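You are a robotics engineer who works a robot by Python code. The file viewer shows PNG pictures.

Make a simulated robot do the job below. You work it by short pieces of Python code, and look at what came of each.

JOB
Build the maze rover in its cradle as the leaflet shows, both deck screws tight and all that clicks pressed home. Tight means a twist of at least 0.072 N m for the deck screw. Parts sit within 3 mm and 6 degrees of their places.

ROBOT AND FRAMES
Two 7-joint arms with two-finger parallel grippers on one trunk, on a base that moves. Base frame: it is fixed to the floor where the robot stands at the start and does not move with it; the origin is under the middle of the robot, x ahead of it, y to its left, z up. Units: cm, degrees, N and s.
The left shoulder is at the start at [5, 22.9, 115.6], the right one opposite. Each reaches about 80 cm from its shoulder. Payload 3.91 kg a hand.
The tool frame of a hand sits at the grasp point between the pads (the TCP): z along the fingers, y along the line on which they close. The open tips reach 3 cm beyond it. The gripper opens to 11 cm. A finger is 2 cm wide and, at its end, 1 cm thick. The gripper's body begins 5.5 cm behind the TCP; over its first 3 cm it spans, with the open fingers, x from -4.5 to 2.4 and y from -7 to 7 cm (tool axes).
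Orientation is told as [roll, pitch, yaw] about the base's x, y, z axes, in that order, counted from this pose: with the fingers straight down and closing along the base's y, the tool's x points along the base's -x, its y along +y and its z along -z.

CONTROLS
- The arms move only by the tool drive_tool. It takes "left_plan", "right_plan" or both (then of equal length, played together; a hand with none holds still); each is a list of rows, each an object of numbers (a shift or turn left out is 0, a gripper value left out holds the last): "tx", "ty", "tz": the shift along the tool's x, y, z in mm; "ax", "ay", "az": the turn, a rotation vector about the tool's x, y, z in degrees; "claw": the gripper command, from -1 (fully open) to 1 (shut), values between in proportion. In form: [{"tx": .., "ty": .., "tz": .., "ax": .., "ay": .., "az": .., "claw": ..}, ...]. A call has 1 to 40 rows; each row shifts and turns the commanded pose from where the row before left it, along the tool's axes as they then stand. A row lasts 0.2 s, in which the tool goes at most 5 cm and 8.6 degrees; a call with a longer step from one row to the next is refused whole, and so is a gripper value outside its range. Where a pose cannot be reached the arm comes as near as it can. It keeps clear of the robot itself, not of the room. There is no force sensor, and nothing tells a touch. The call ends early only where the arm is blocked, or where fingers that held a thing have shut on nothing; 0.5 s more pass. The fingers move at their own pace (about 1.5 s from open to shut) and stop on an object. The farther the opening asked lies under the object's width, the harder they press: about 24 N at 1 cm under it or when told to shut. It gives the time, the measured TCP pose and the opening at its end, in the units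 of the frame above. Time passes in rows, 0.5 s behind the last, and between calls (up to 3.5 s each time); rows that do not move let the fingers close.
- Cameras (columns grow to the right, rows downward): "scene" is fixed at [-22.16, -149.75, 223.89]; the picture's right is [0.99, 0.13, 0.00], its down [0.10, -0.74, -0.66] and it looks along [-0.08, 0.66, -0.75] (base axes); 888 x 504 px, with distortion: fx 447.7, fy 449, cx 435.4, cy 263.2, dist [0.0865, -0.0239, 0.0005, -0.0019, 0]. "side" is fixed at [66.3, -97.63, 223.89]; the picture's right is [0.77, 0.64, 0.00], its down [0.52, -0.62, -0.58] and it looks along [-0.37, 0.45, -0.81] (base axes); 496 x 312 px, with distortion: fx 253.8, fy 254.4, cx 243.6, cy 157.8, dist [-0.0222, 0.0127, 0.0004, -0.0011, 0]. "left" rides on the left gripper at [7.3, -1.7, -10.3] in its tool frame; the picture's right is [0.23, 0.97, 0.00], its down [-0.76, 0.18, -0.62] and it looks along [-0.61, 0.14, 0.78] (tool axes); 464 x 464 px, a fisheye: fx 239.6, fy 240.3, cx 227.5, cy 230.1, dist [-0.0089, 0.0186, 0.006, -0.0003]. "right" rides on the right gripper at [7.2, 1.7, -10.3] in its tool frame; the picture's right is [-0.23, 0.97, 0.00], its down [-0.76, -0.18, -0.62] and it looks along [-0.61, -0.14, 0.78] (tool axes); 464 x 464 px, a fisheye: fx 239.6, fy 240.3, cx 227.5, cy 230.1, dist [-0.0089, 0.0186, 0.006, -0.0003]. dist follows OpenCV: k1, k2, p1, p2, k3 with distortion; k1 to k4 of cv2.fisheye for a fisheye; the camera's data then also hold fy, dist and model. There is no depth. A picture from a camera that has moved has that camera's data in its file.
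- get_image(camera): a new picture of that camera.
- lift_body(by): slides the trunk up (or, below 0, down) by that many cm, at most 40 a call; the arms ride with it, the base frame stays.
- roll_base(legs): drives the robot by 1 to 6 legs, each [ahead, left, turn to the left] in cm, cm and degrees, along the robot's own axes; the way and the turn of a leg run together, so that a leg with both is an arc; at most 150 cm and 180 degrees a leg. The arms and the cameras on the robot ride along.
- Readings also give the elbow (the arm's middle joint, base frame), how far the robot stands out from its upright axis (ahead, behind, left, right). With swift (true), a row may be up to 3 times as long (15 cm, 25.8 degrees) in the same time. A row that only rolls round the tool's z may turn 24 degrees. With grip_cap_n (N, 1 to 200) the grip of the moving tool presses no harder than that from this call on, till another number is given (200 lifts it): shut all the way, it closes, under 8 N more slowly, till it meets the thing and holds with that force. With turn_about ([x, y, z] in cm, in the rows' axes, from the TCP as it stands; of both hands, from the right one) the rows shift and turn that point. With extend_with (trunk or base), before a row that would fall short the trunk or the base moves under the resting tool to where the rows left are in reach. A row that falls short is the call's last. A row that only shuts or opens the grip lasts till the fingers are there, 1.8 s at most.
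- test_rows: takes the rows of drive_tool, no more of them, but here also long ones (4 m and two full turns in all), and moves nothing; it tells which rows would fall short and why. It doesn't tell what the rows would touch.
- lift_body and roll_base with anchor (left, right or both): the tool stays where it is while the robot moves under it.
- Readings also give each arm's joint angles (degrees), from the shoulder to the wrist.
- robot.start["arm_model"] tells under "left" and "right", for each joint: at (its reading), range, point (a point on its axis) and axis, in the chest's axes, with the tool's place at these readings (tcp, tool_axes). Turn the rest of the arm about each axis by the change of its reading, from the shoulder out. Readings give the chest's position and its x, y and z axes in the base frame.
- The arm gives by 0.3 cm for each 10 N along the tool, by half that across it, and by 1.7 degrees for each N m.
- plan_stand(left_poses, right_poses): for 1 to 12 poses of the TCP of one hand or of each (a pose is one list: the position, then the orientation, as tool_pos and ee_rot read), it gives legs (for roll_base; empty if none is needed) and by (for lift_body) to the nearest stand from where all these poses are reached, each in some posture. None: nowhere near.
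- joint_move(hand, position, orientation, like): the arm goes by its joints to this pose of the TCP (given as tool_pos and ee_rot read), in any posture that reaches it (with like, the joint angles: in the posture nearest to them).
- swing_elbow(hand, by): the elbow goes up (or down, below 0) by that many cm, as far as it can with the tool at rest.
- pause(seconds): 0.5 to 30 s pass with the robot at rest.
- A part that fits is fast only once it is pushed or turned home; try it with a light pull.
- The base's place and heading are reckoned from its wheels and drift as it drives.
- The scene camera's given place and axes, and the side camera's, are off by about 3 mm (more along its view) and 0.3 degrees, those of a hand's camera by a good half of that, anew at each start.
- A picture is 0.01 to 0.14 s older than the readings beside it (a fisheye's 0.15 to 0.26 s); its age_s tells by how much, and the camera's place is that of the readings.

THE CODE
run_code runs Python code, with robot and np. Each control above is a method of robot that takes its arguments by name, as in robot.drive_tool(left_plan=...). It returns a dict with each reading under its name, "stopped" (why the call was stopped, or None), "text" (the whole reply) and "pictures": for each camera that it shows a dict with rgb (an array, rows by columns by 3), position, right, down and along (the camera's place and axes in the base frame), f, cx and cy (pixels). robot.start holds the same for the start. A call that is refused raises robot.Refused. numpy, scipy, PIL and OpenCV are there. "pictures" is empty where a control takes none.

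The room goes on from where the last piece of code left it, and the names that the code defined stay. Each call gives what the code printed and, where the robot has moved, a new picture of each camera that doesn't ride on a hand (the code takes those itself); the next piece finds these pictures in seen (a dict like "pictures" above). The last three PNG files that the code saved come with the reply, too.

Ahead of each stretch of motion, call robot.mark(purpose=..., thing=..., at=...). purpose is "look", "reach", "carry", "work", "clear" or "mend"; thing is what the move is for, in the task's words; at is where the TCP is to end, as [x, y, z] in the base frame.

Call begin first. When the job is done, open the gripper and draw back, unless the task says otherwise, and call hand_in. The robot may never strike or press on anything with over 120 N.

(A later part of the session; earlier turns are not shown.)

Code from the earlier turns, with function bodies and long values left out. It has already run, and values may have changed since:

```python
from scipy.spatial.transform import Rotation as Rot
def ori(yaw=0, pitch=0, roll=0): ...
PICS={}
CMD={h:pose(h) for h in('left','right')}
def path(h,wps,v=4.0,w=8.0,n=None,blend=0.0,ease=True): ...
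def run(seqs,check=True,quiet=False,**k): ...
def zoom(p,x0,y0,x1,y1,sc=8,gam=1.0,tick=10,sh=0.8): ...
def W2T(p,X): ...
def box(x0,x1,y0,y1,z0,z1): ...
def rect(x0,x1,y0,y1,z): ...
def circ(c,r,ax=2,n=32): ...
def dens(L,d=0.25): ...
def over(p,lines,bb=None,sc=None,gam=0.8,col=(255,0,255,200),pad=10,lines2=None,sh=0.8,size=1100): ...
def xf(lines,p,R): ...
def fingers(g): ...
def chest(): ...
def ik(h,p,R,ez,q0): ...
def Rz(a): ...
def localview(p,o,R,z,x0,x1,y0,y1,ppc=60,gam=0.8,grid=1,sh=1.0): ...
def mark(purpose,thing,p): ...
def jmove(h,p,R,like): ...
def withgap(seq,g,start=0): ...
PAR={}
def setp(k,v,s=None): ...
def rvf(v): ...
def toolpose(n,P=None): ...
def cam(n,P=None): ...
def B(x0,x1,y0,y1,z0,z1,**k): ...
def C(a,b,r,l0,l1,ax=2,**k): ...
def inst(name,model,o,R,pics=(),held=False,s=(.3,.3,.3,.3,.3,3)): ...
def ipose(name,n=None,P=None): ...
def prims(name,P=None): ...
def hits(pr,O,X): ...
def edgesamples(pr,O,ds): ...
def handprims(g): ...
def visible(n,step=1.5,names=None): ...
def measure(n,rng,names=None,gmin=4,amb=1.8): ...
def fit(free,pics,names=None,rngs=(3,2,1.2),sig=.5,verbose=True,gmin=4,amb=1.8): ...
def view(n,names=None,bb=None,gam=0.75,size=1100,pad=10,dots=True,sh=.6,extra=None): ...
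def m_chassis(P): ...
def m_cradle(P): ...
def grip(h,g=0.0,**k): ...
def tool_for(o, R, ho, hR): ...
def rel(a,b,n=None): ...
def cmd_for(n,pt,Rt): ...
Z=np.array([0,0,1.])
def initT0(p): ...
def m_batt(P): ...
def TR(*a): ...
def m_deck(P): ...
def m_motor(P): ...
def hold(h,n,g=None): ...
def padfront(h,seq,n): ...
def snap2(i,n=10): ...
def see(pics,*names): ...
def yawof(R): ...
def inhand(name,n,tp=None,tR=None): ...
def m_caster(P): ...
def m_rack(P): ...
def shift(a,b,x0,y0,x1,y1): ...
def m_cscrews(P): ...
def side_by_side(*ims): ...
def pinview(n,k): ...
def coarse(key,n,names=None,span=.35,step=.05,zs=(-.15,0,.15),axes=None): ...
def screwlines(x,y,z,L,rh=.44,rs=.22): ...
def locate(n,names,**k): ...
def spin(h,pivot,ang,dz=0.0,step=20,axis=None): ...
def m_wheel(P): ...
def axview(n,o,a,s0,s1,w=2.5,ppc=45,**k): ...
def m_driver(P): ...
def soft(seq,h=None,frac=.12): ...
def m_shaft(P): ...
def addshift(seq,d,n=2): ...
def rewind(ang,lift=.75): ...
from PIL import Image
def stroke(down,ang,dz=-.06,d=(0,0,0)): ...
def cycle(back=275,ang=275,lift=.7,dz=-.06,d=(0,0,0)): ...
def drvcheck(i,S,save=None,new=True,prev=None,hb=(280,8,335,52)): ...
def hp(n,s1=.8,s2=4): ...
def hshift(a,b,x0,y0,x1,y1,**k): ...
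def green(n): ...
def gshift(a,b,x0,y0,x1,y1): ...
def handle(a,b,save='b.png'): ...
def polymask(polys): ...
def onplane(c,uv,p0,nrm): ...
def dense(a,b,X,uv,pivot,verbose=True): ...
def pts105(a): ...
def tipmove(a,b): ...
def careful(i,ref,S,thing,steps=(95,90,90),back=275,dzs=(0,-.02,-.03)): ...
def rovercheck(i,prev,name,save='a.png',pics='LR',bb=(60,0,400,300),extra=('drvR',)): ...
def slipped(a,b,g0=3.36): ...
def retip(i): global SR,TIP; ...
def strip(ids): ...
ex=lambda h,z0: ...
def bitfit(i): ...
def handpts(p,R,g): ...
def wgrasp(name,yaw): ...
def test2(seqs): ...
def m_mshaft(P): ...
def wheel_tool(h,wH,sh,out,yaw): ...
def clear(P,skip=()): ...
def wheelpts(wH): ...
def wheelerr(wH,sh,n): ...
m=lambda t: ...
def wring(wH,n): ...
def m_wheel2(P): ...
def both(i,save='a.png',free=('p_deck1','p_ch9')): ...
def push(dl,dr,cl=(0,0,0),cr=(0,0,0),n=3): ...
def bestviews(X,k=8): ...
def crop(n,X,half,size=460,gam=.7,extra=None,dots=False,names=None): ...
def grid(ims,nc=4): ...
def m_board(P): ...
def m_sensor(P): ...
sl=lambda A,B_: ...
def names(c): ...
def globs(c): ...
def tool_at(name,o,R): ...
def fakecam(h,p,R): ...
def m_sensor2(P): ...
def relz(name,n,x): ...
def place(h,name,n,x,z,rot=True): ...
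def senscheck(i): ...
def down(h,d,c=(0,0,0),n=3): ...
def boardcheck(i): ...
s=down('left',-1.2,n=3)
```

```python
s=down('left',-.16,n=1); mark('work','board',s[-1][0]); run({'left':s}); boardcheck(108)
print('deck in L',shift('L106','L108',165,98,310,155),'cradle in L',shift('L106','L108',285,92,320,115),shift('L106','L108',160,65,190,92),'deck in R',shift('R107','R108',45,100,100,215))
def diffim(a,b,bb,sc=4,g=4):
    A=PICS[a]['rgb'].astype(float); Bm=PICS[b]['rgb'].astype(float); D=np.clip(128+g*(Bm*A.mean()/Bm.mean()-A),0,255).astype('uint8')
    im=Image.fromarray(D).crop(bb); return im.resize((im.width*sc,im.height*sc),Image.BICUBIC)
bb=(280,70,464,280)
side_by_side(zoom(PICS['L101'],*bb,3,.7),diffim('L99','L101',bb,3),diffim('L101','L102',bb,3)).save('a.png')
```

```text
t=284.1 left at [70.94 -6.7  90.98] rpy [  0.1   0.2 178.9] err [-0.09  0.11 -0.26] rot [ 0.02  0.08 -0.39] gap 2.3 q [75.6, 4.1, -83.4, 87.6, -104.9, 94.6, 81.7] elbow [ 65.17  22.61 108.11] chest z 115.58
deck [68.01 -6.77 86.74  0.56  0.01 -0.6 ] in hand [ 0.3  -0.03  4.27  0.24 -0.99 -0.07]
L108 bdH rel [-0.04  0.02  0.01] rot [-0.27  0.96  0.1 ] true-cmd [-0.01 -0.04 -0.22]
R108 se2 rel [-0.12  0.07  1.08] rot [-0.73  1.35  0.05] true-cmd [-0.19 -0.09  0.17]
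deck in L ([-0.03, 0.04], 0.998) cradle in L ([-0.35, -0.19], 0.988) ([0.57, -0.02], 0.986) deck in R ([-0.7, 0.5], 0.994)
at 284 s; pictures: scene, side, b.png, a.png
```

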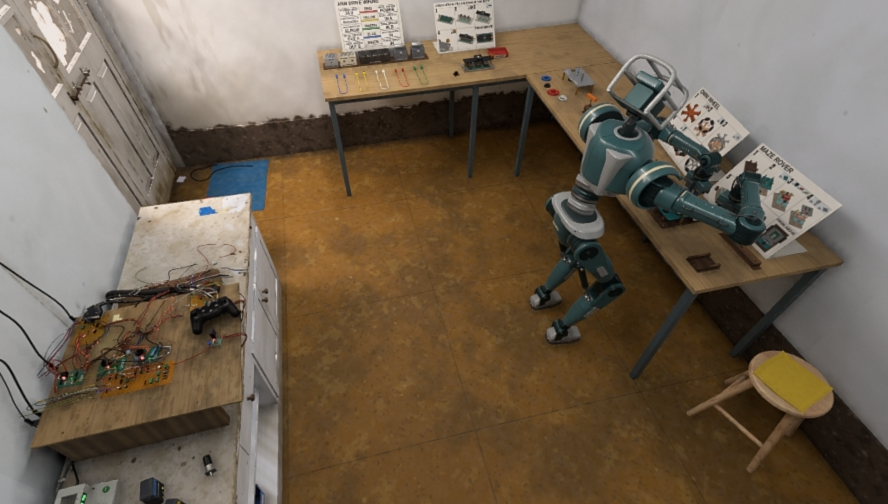

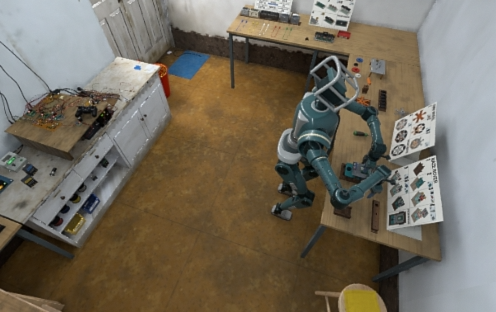

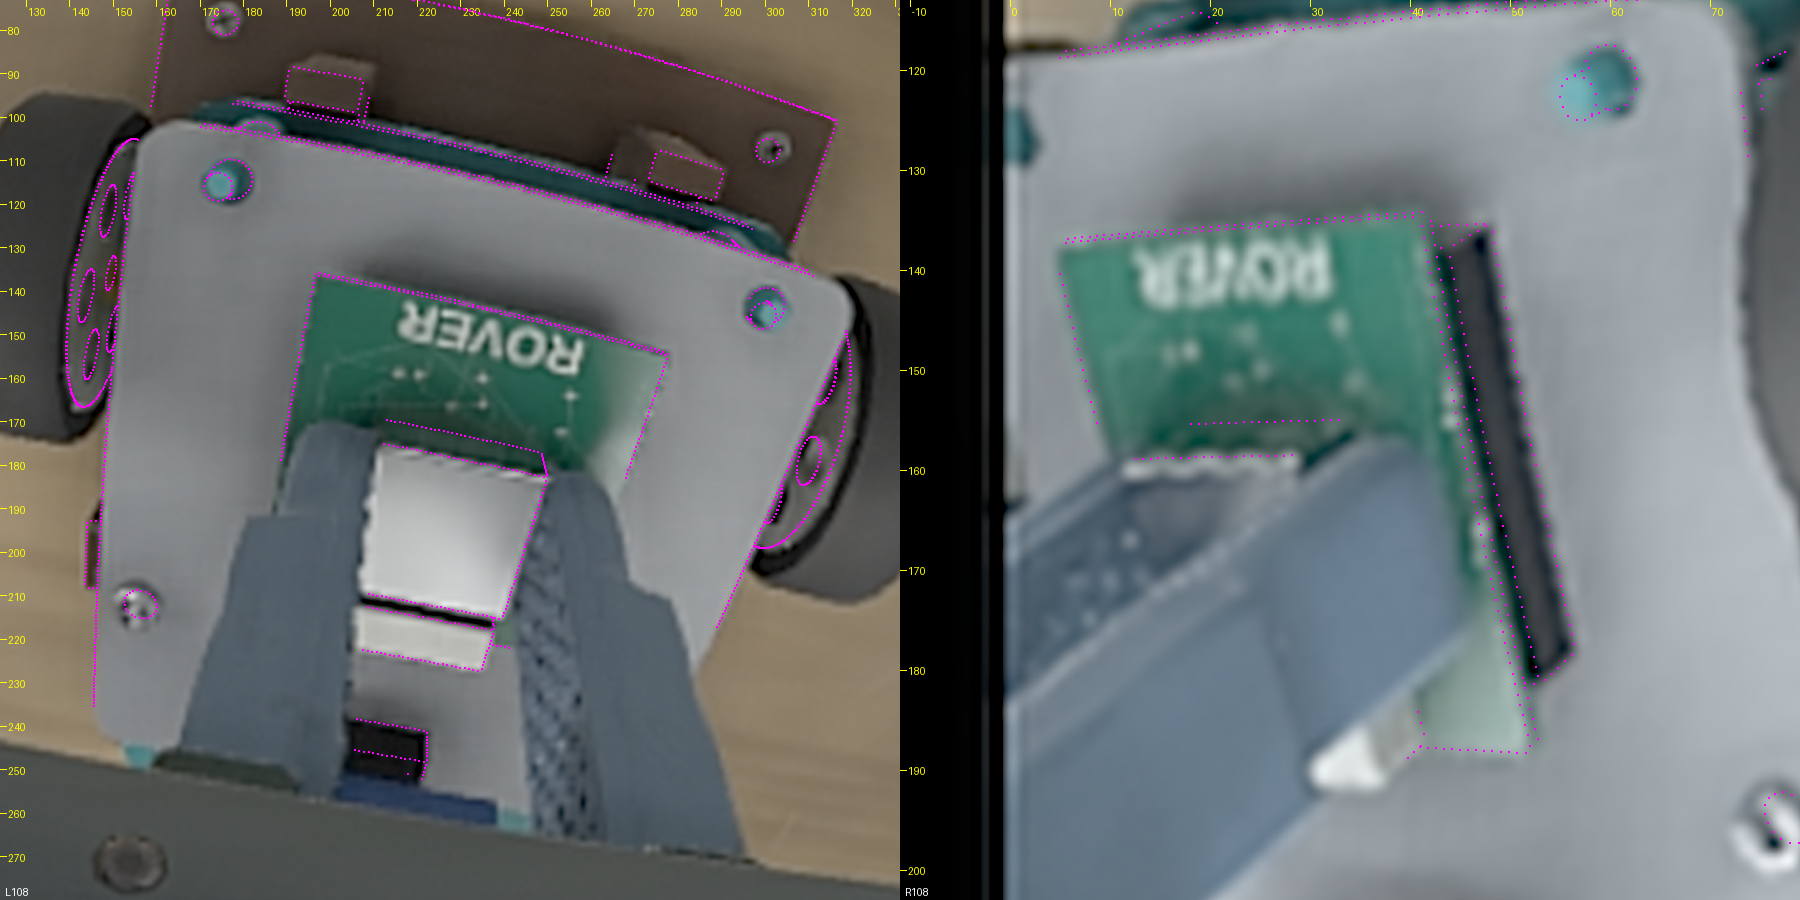

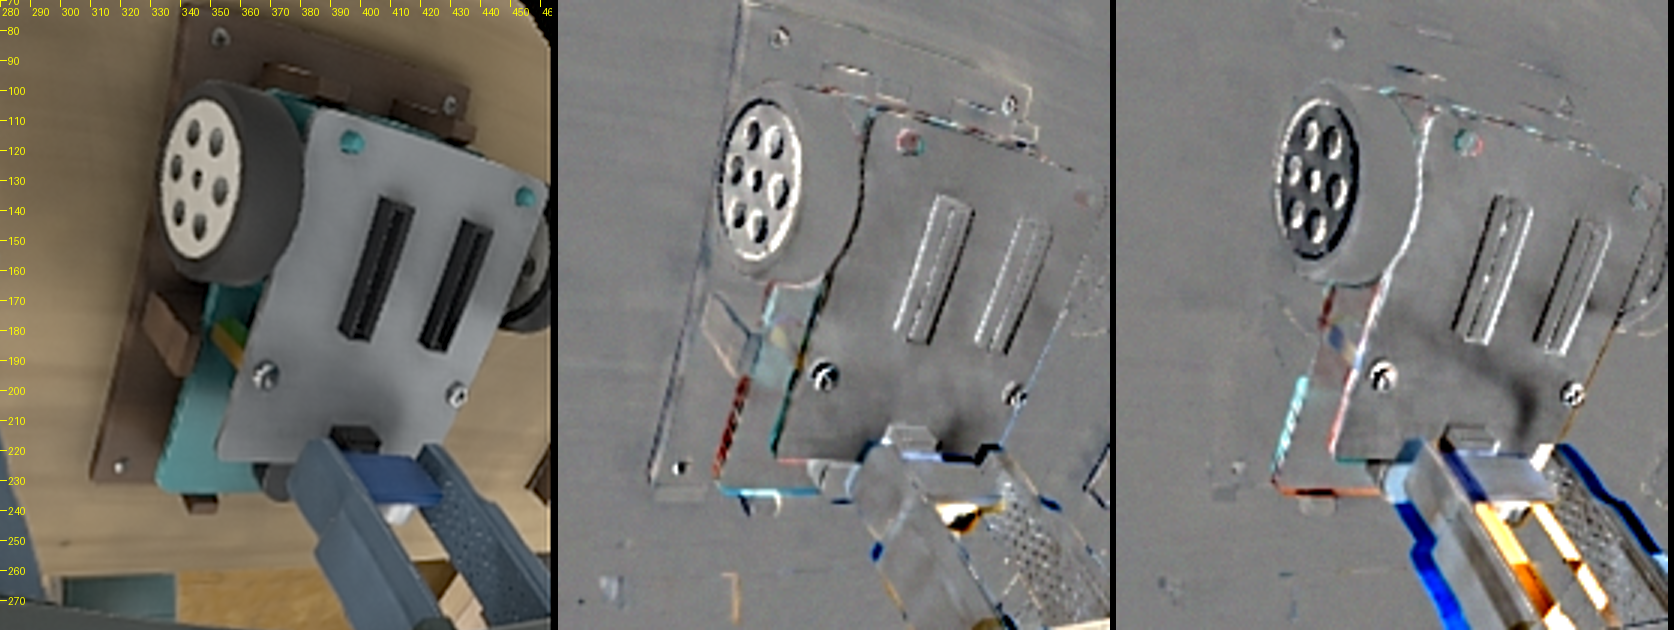

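```python
p,R=CMD['left']; p=p-Z*.48; mark('clear','board',p); run({'left':[(p+Z*.2,R,None),(p,R,None),(p,R,4.5)]})
snap2(109,8)
keep=dict(CMD); pre=[(p+Z*1.0,R,None),(p+Z*3.0,R,None)]; CMD['left']=pre[-1][:2]
sL=pre+soft(path('left',[(p+[0,1.5,6],R,4.5),((68,16,101),ori(165),7)],blend=.5,n=8)); CMD.update(keep)
mark('clear','rover',sL[-1][0]); run({'left':sL+[sL[-1]]})
snap2(110,16); see('L110 R110','cradle','deck1','ch9','w1f','w2f','se2','cas1')
PAR['p_deck1'][:]=[68.0,-6.75,86.57,0,0,-.6]; od,Rd=ipose('deck1'); inst('bd2','board',od+Rd@[3.38,0,0],Rd,['L110','R110'],s=(.1,.1,.1,1,1,1))
for n in('L110','R110'): locate(n,['cradle','deck1'],verbose=False)
setp('p_ch9',PAR['p_ch9'],(.2,.2,.2,1,1,1))
fit(['d_L110','d_R110','p_deck1','p_ch9','p_se2','p_bd2','p_w1f','p_w2f'],['L110','R110'],names=['cradle','deck1','ch9','w1f','w2f','se2','bd2'],rngs=(2,1.2))
oc,Rc=ipose('cradle'); od,Rd=ipose('deck1')
for k in('ch9','deck1'): o,R=ipose(k); print(k,'in cradle',Rc.T@(o-oc),np.degrees(Rot.from_matrix(Rc.T@R).as_rotvec()))
for k in('se2','bd2','w1f','w2f'): o,R=ipose(k); print(k,'in deck',Rd.T@(o-od),Rd.T@R[:,2])
grid([crop(n,od,13,size=940,gam=.75) for n in('L110','R110')],2).save('a.png'); grid([crop(n,od,13,size=940,gam=.75,dots=True) for n in('L110','R110')],2).save('b.png')
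```

```text
t=285.2 left at [70.92 -6.83 90.88] rpy [  0.1   0.2 179. ] err [-0.11 -0.02  0.12] rot [ 0.02  0.08 -0.29] gap 4.46 q [75.5, 4.1, -83.5, 87.4, -105.1, 94.4, 81.6] elbow [ 65.17  22.61 108.11] chest z 115.59
t=287.9 left at [ 68.13  15.96 100.82] rpy [  0.1   0.3 164.8] err [ 0.13 -0.04 -0.18] rot [-0.17 -0.26 -0.2 ] gap 7.09 q [83.4, 46.3, -74.1, 120.0, -88.5, 101.6, 58.6] elbow [ 57.6   43.72 113.54] chest z 115.53
{'L110': (987, 0.13), 'R110': (1130, 0.14)}
d_L110 [-0.032 -0.056 -0.04  -0.02  -0.08  -0.012] +- [0.039 0.029 0.039 0.085 0.073 0.057]
d_R110 [-0.002 -0.053  0.005 -0.013 -0.075  0.115] +- [0.028 0.021 0.034 0.086 0.072 0.051]
p_deck1 [68.    -6.759 86.564  0.053  0.13  -0.44 ] +- [0.012 0.011 0.013 0.131 0.142 0.108]
p_ch9 [67.941 -6.601 83.32   0.428  0.054 -0.805] +- [0.017 0.035 0.027 0.332 0.143 0.159]
p_se2 [65.16  -6.755 87.75  -0.069  1.004 -0.178] +- [0.016 0.02  0.018 0.419 0.331 0.252]
p_bd2 [71.356 -6.818 86.637  0.121  0.414  0.038] +- [0.013 0.012 0.013 0.223 0.265 0.224]
p_w1f [ 72.528 -12.74   85.004  -0.366   0.105   0.4  ] +- [0.013 0.011 0.017 0.211 0.448 0.225]
p_w2f [72.741 -0.837 85.001 -0.073  0.398 -0.115] +- [0.021 0.063 0.116 0.348 0.651 0.377]
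ch9 in cradle [-0.06  0.08  3.3 ] [ 0.43  0.04 -0.65]
deck1 in cradle [ 0.   -0.08  6.54] [ 0.05  0.13 -0.35]
se2 in deck [-2.84 -0.04  1.18] [0.02 0.   1.  ]
bd2 in deck [ 3.36 -0.    0.08] [ 0. -0.  1.]
w1f in deck [ 4.63 -5.91 -1.54] [ 0.   -1.    0.01]
w2f in deck [ 4.65  6.   -1.56] [0.01 1.   0.  ]
at 288 s; pictures: scene, side, a.png, b.png
```

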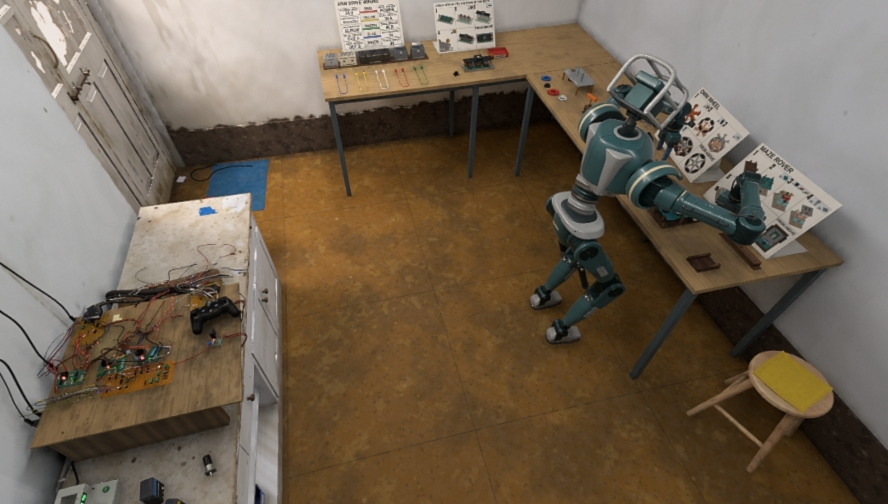

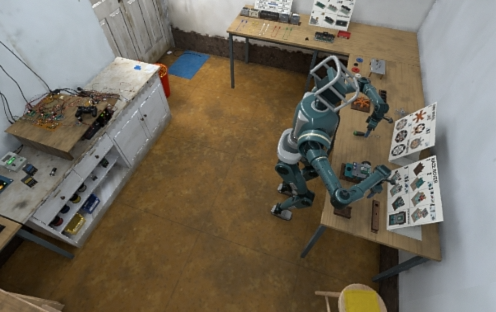

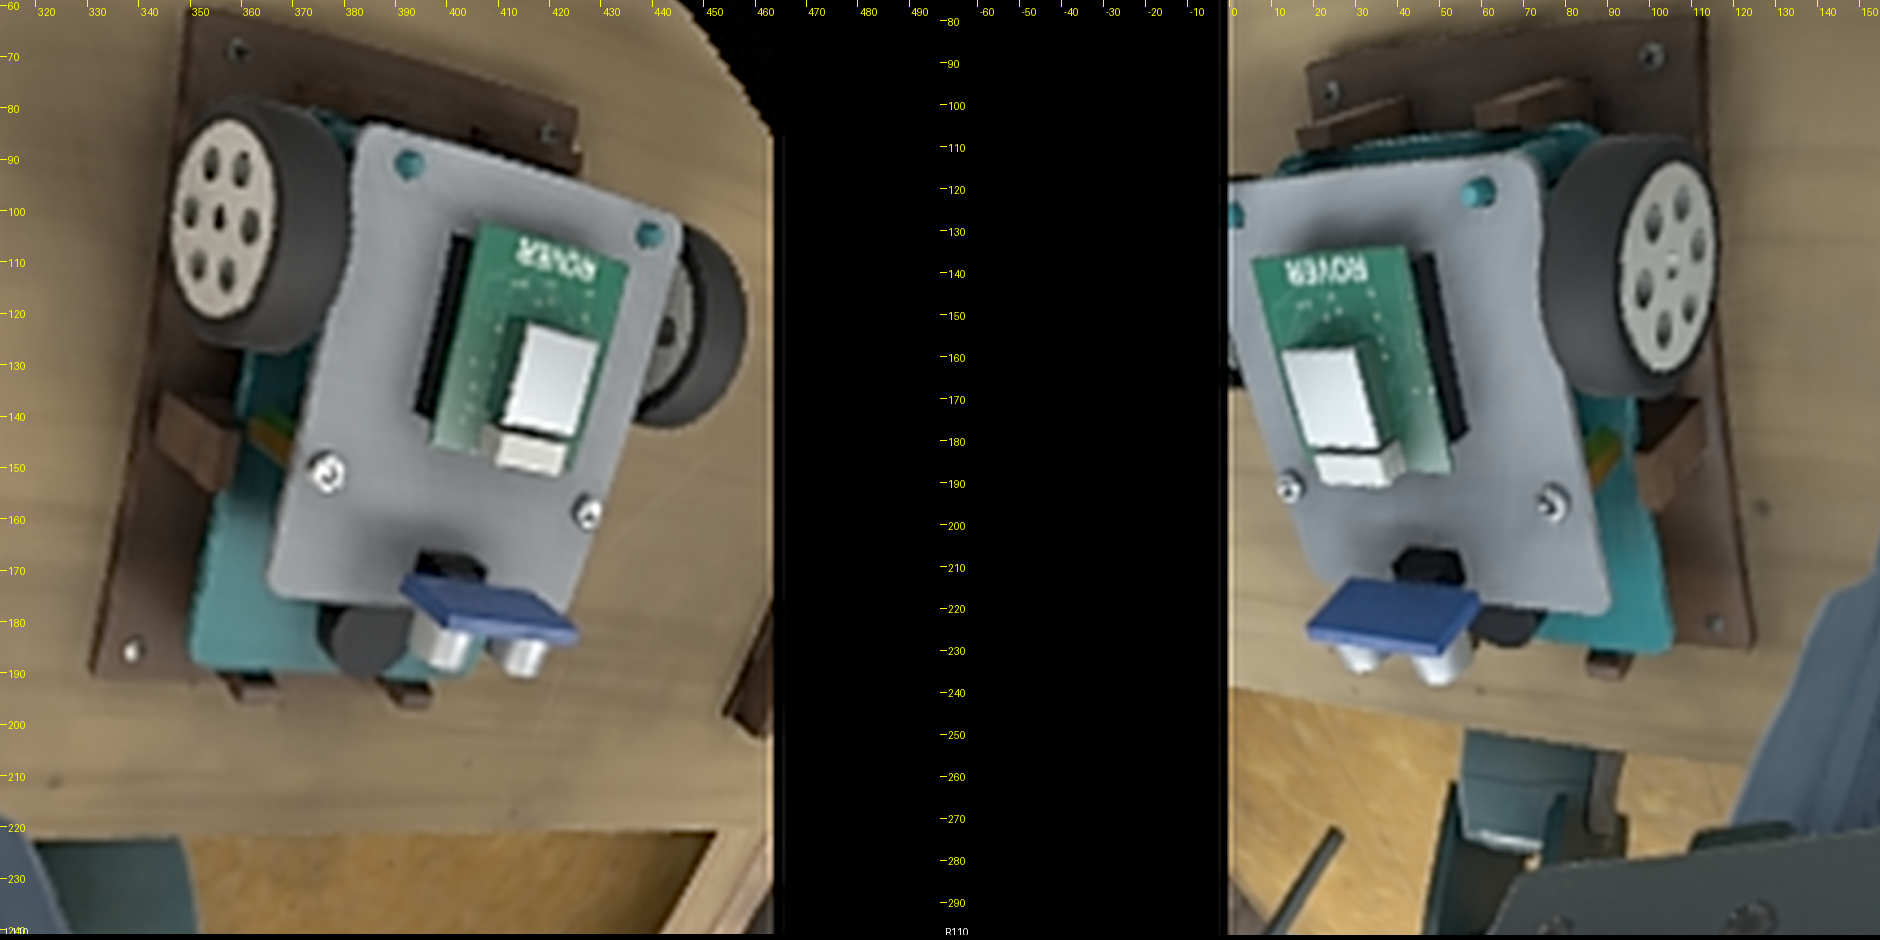

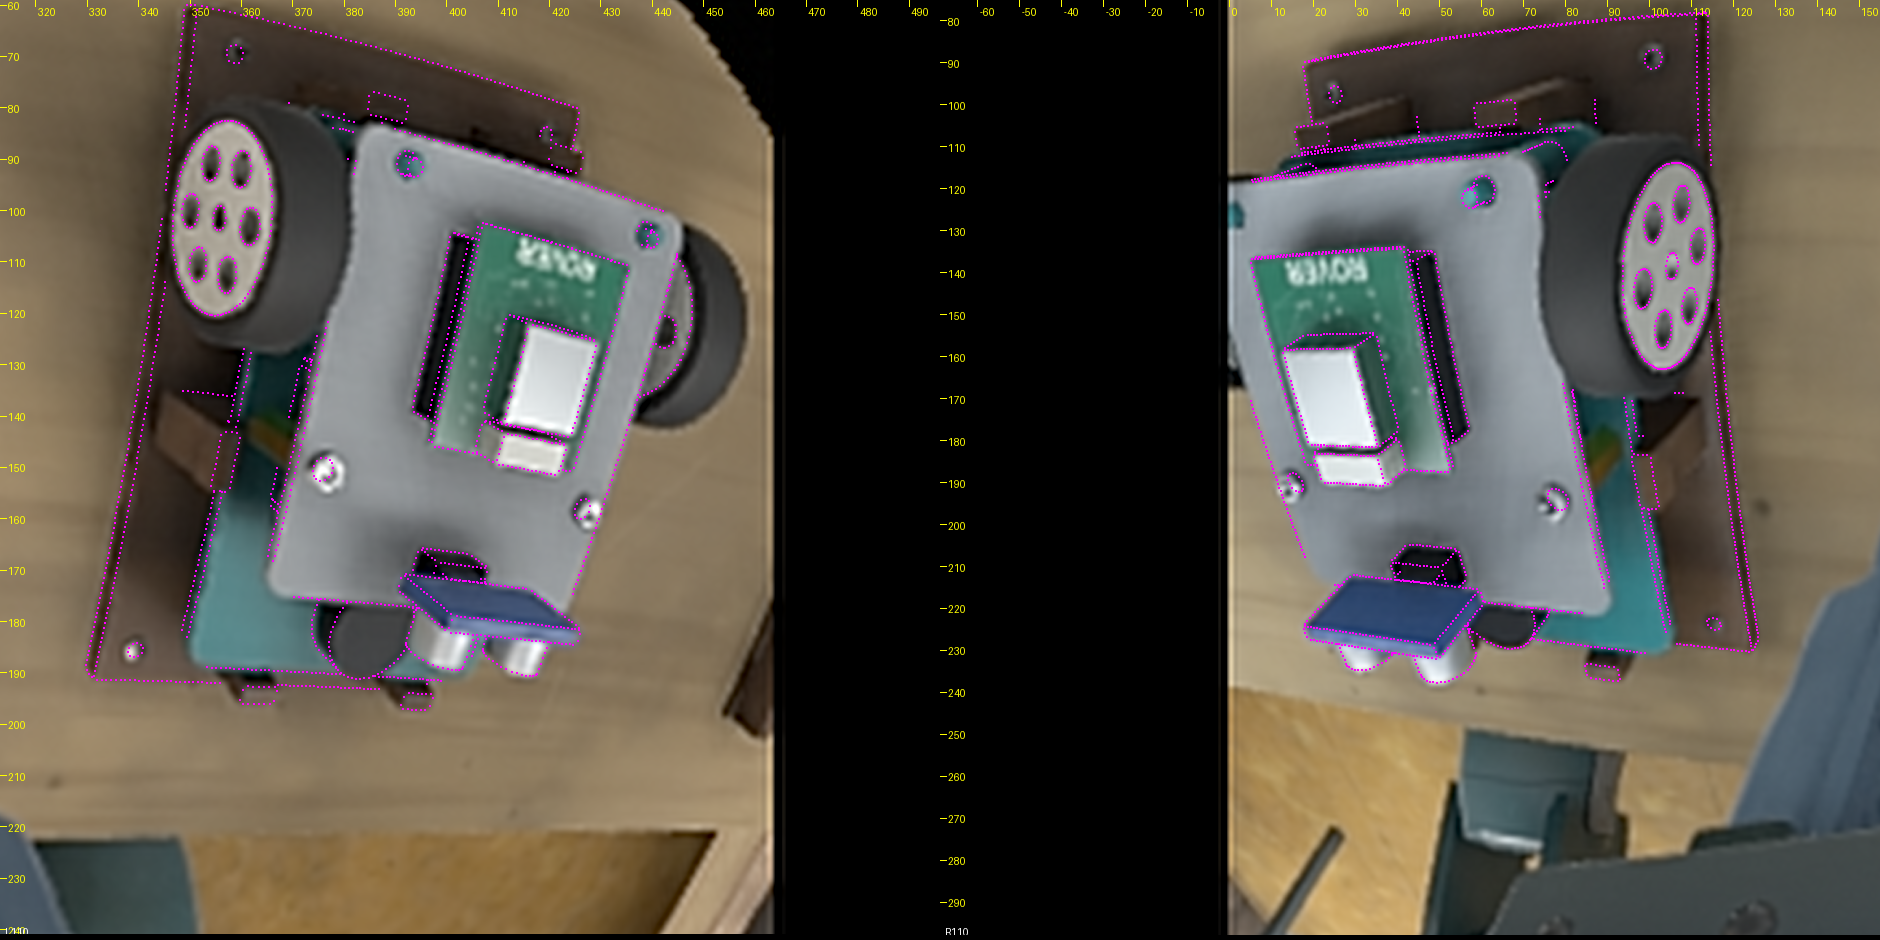

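```python
p,R=CMD['right']; s=soft(path('right',[((68,-30,101),R,7)],n=5)); mark('clear','rover',s[-1][0]); run({'right':s+[s[-1]]})
hl=np.array([67.47,-2.1,86.85]); hr=np.array([67.27,-11.3,86.85])
arm=lambda h,a:[np.array([h+.5*np.array([np.cos(t),np.sin(t),0]),h+.8*np.array([np.cos(t),np.sin(t),0])]) for t in np.radians(a+np.arange(4)*90.)]
grid([crop(n,hl,.9,gam=1,extra=arm(hl,49)) for n in('R97','R100','L103','L106','L68','L80')]+[crop(n,hr,.9,gam=1,extra=arm(hr,0)) for n in('R97','R100')]).save('a.png')
ims=[]
for cam_,bb in(('scene',(520,40,840,330)),('side',(330,40,450,240))):
    a=robot.start['pictures'][cam_]['rgb']; b=robot.get_image(camera=cam_)['pictures'][cam_]['rgb']
    for x in(a,b): im=Image.fromarray(np.asarray(x).astype('uint8')).crop(bb); ims.append(im.resize((int(im.width*550/im.height),550),Image.BICUBIC))
side_by_side(*ims).save('b.png')
see('R94 R87 L85','drv0'); grid([crop(n,np.array([73,31,81.]),13,size=600,dots=True,names=['drv0']) for n in('L85','R85','R87')],3).save('c.png')
```

```text
t=289.4 right at [ 68.1  -29.89 101.13] rpy [   0.1    0.  -159.9] err [0.1  0.11 0.13] rot [-0.09 -0.03  0.1 ] gap 7.0 q [91.7, 68.7, -83.0, 118.6, -85.4, 97.3, 29.6] elbow [ 47.04 -51.12 116.37] chest z 115.53
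Traceback (most recent call last):
  File "code168", line 10, in <module>
    see('R94 R87 L85','drv0'); grid([crop(n,np.array([73,31,81.]),13,size=600,dots=True,names=['drv0']) for n in('L85','R85','R87')],3).save('c.png')
                                     ~~~~^^^^^^^^^^^^^^^^^^^^^^^^^^^^^^^^^^^^^^^^^^^^^^^^^^^^^^^^^^^^^^
  File "code145", line 5, in crop
    for x,y in (visible(n,1.0,names)['uv']-bb[:2])*sc: d.rectangle([x-.5,y-.5,x+.5,y+.5],fill=(255,0,255))
                ~~~~~~~~~~~~~~~~~~~~^^^^^^
TypeError: 'NoneType' object is not subscriptable
at 289 s; pictures: scene, side, a.png, b.png
```

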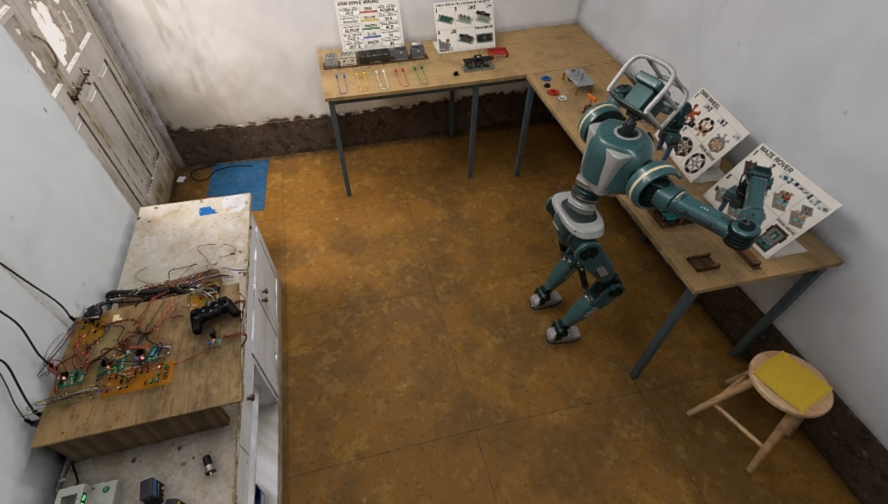

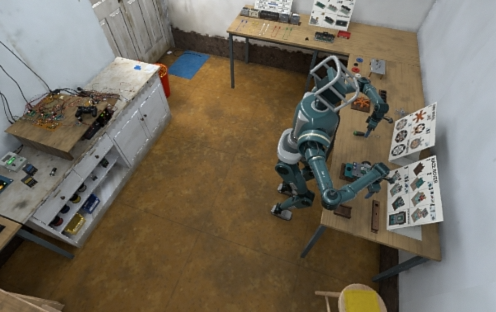

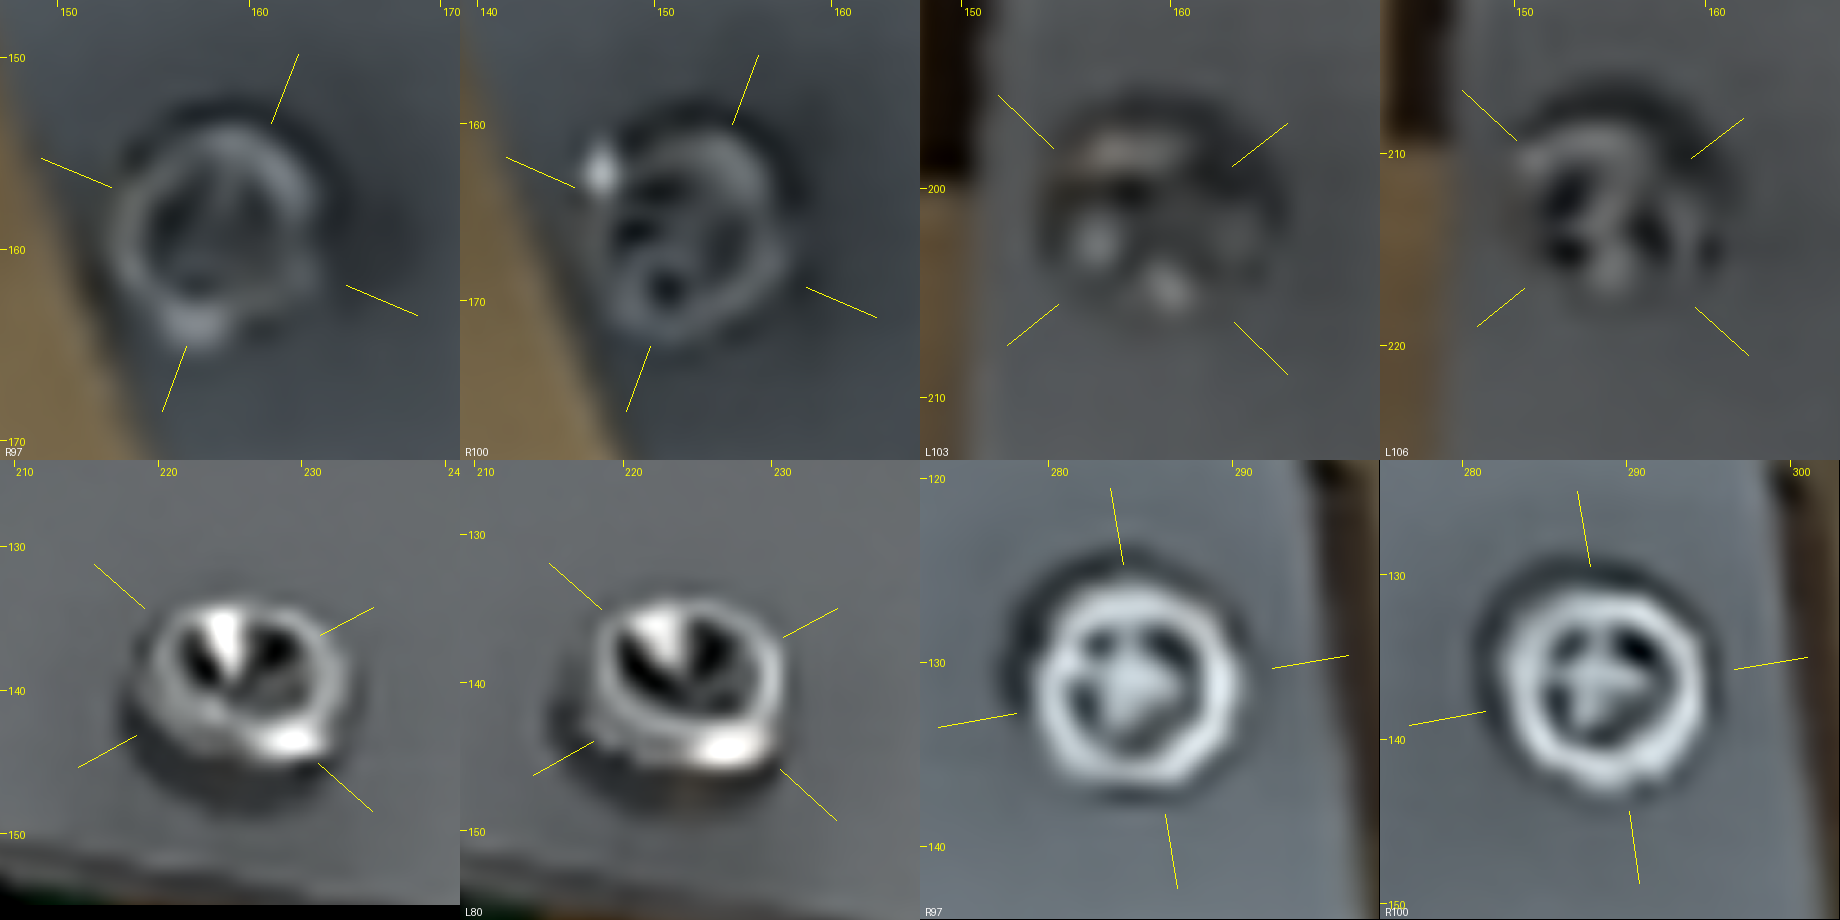

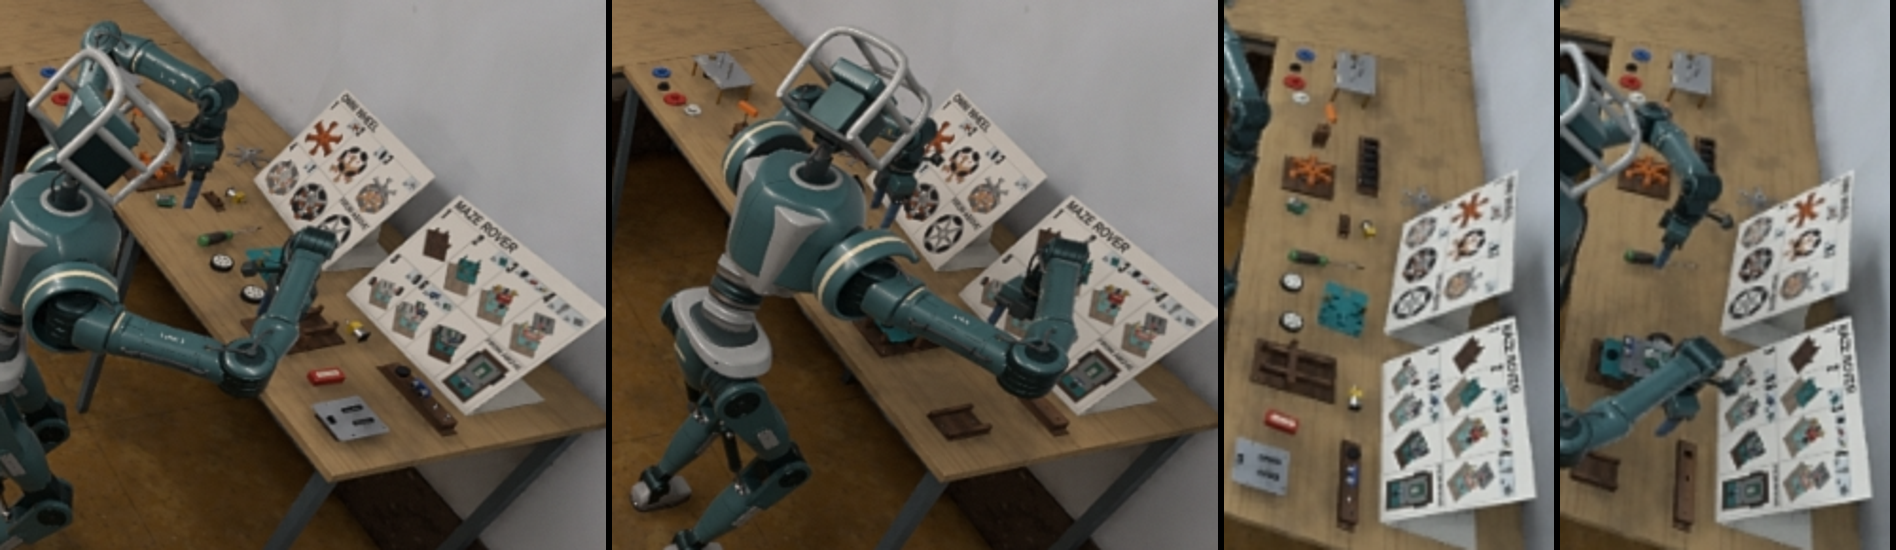

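```python
snap2(111,8); see('L111','drv0','cradle','deck1','bd2','se2','w1f','w2f'); locate('L111',['cradle','deck1'],verbose=False)
view('L111',bb=(0,0,464,280),size=1600).save('a.png')
```

```text
at 289 s; pictures: a.png
```

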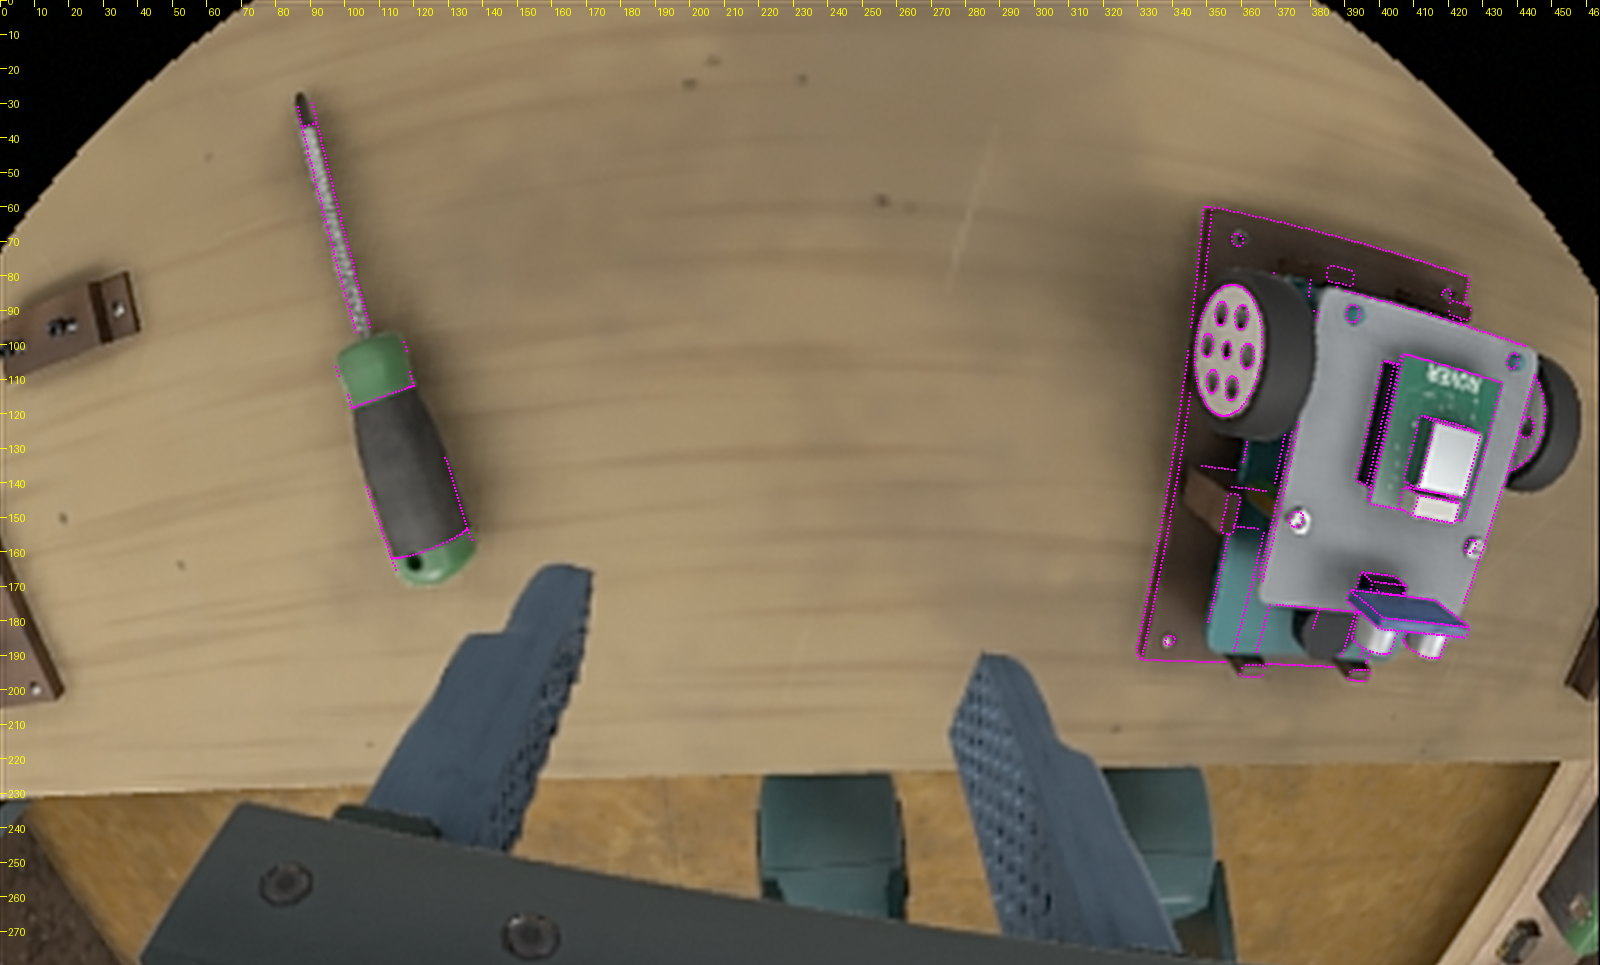

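Request:
hand_in()

```text
Handed in.
```

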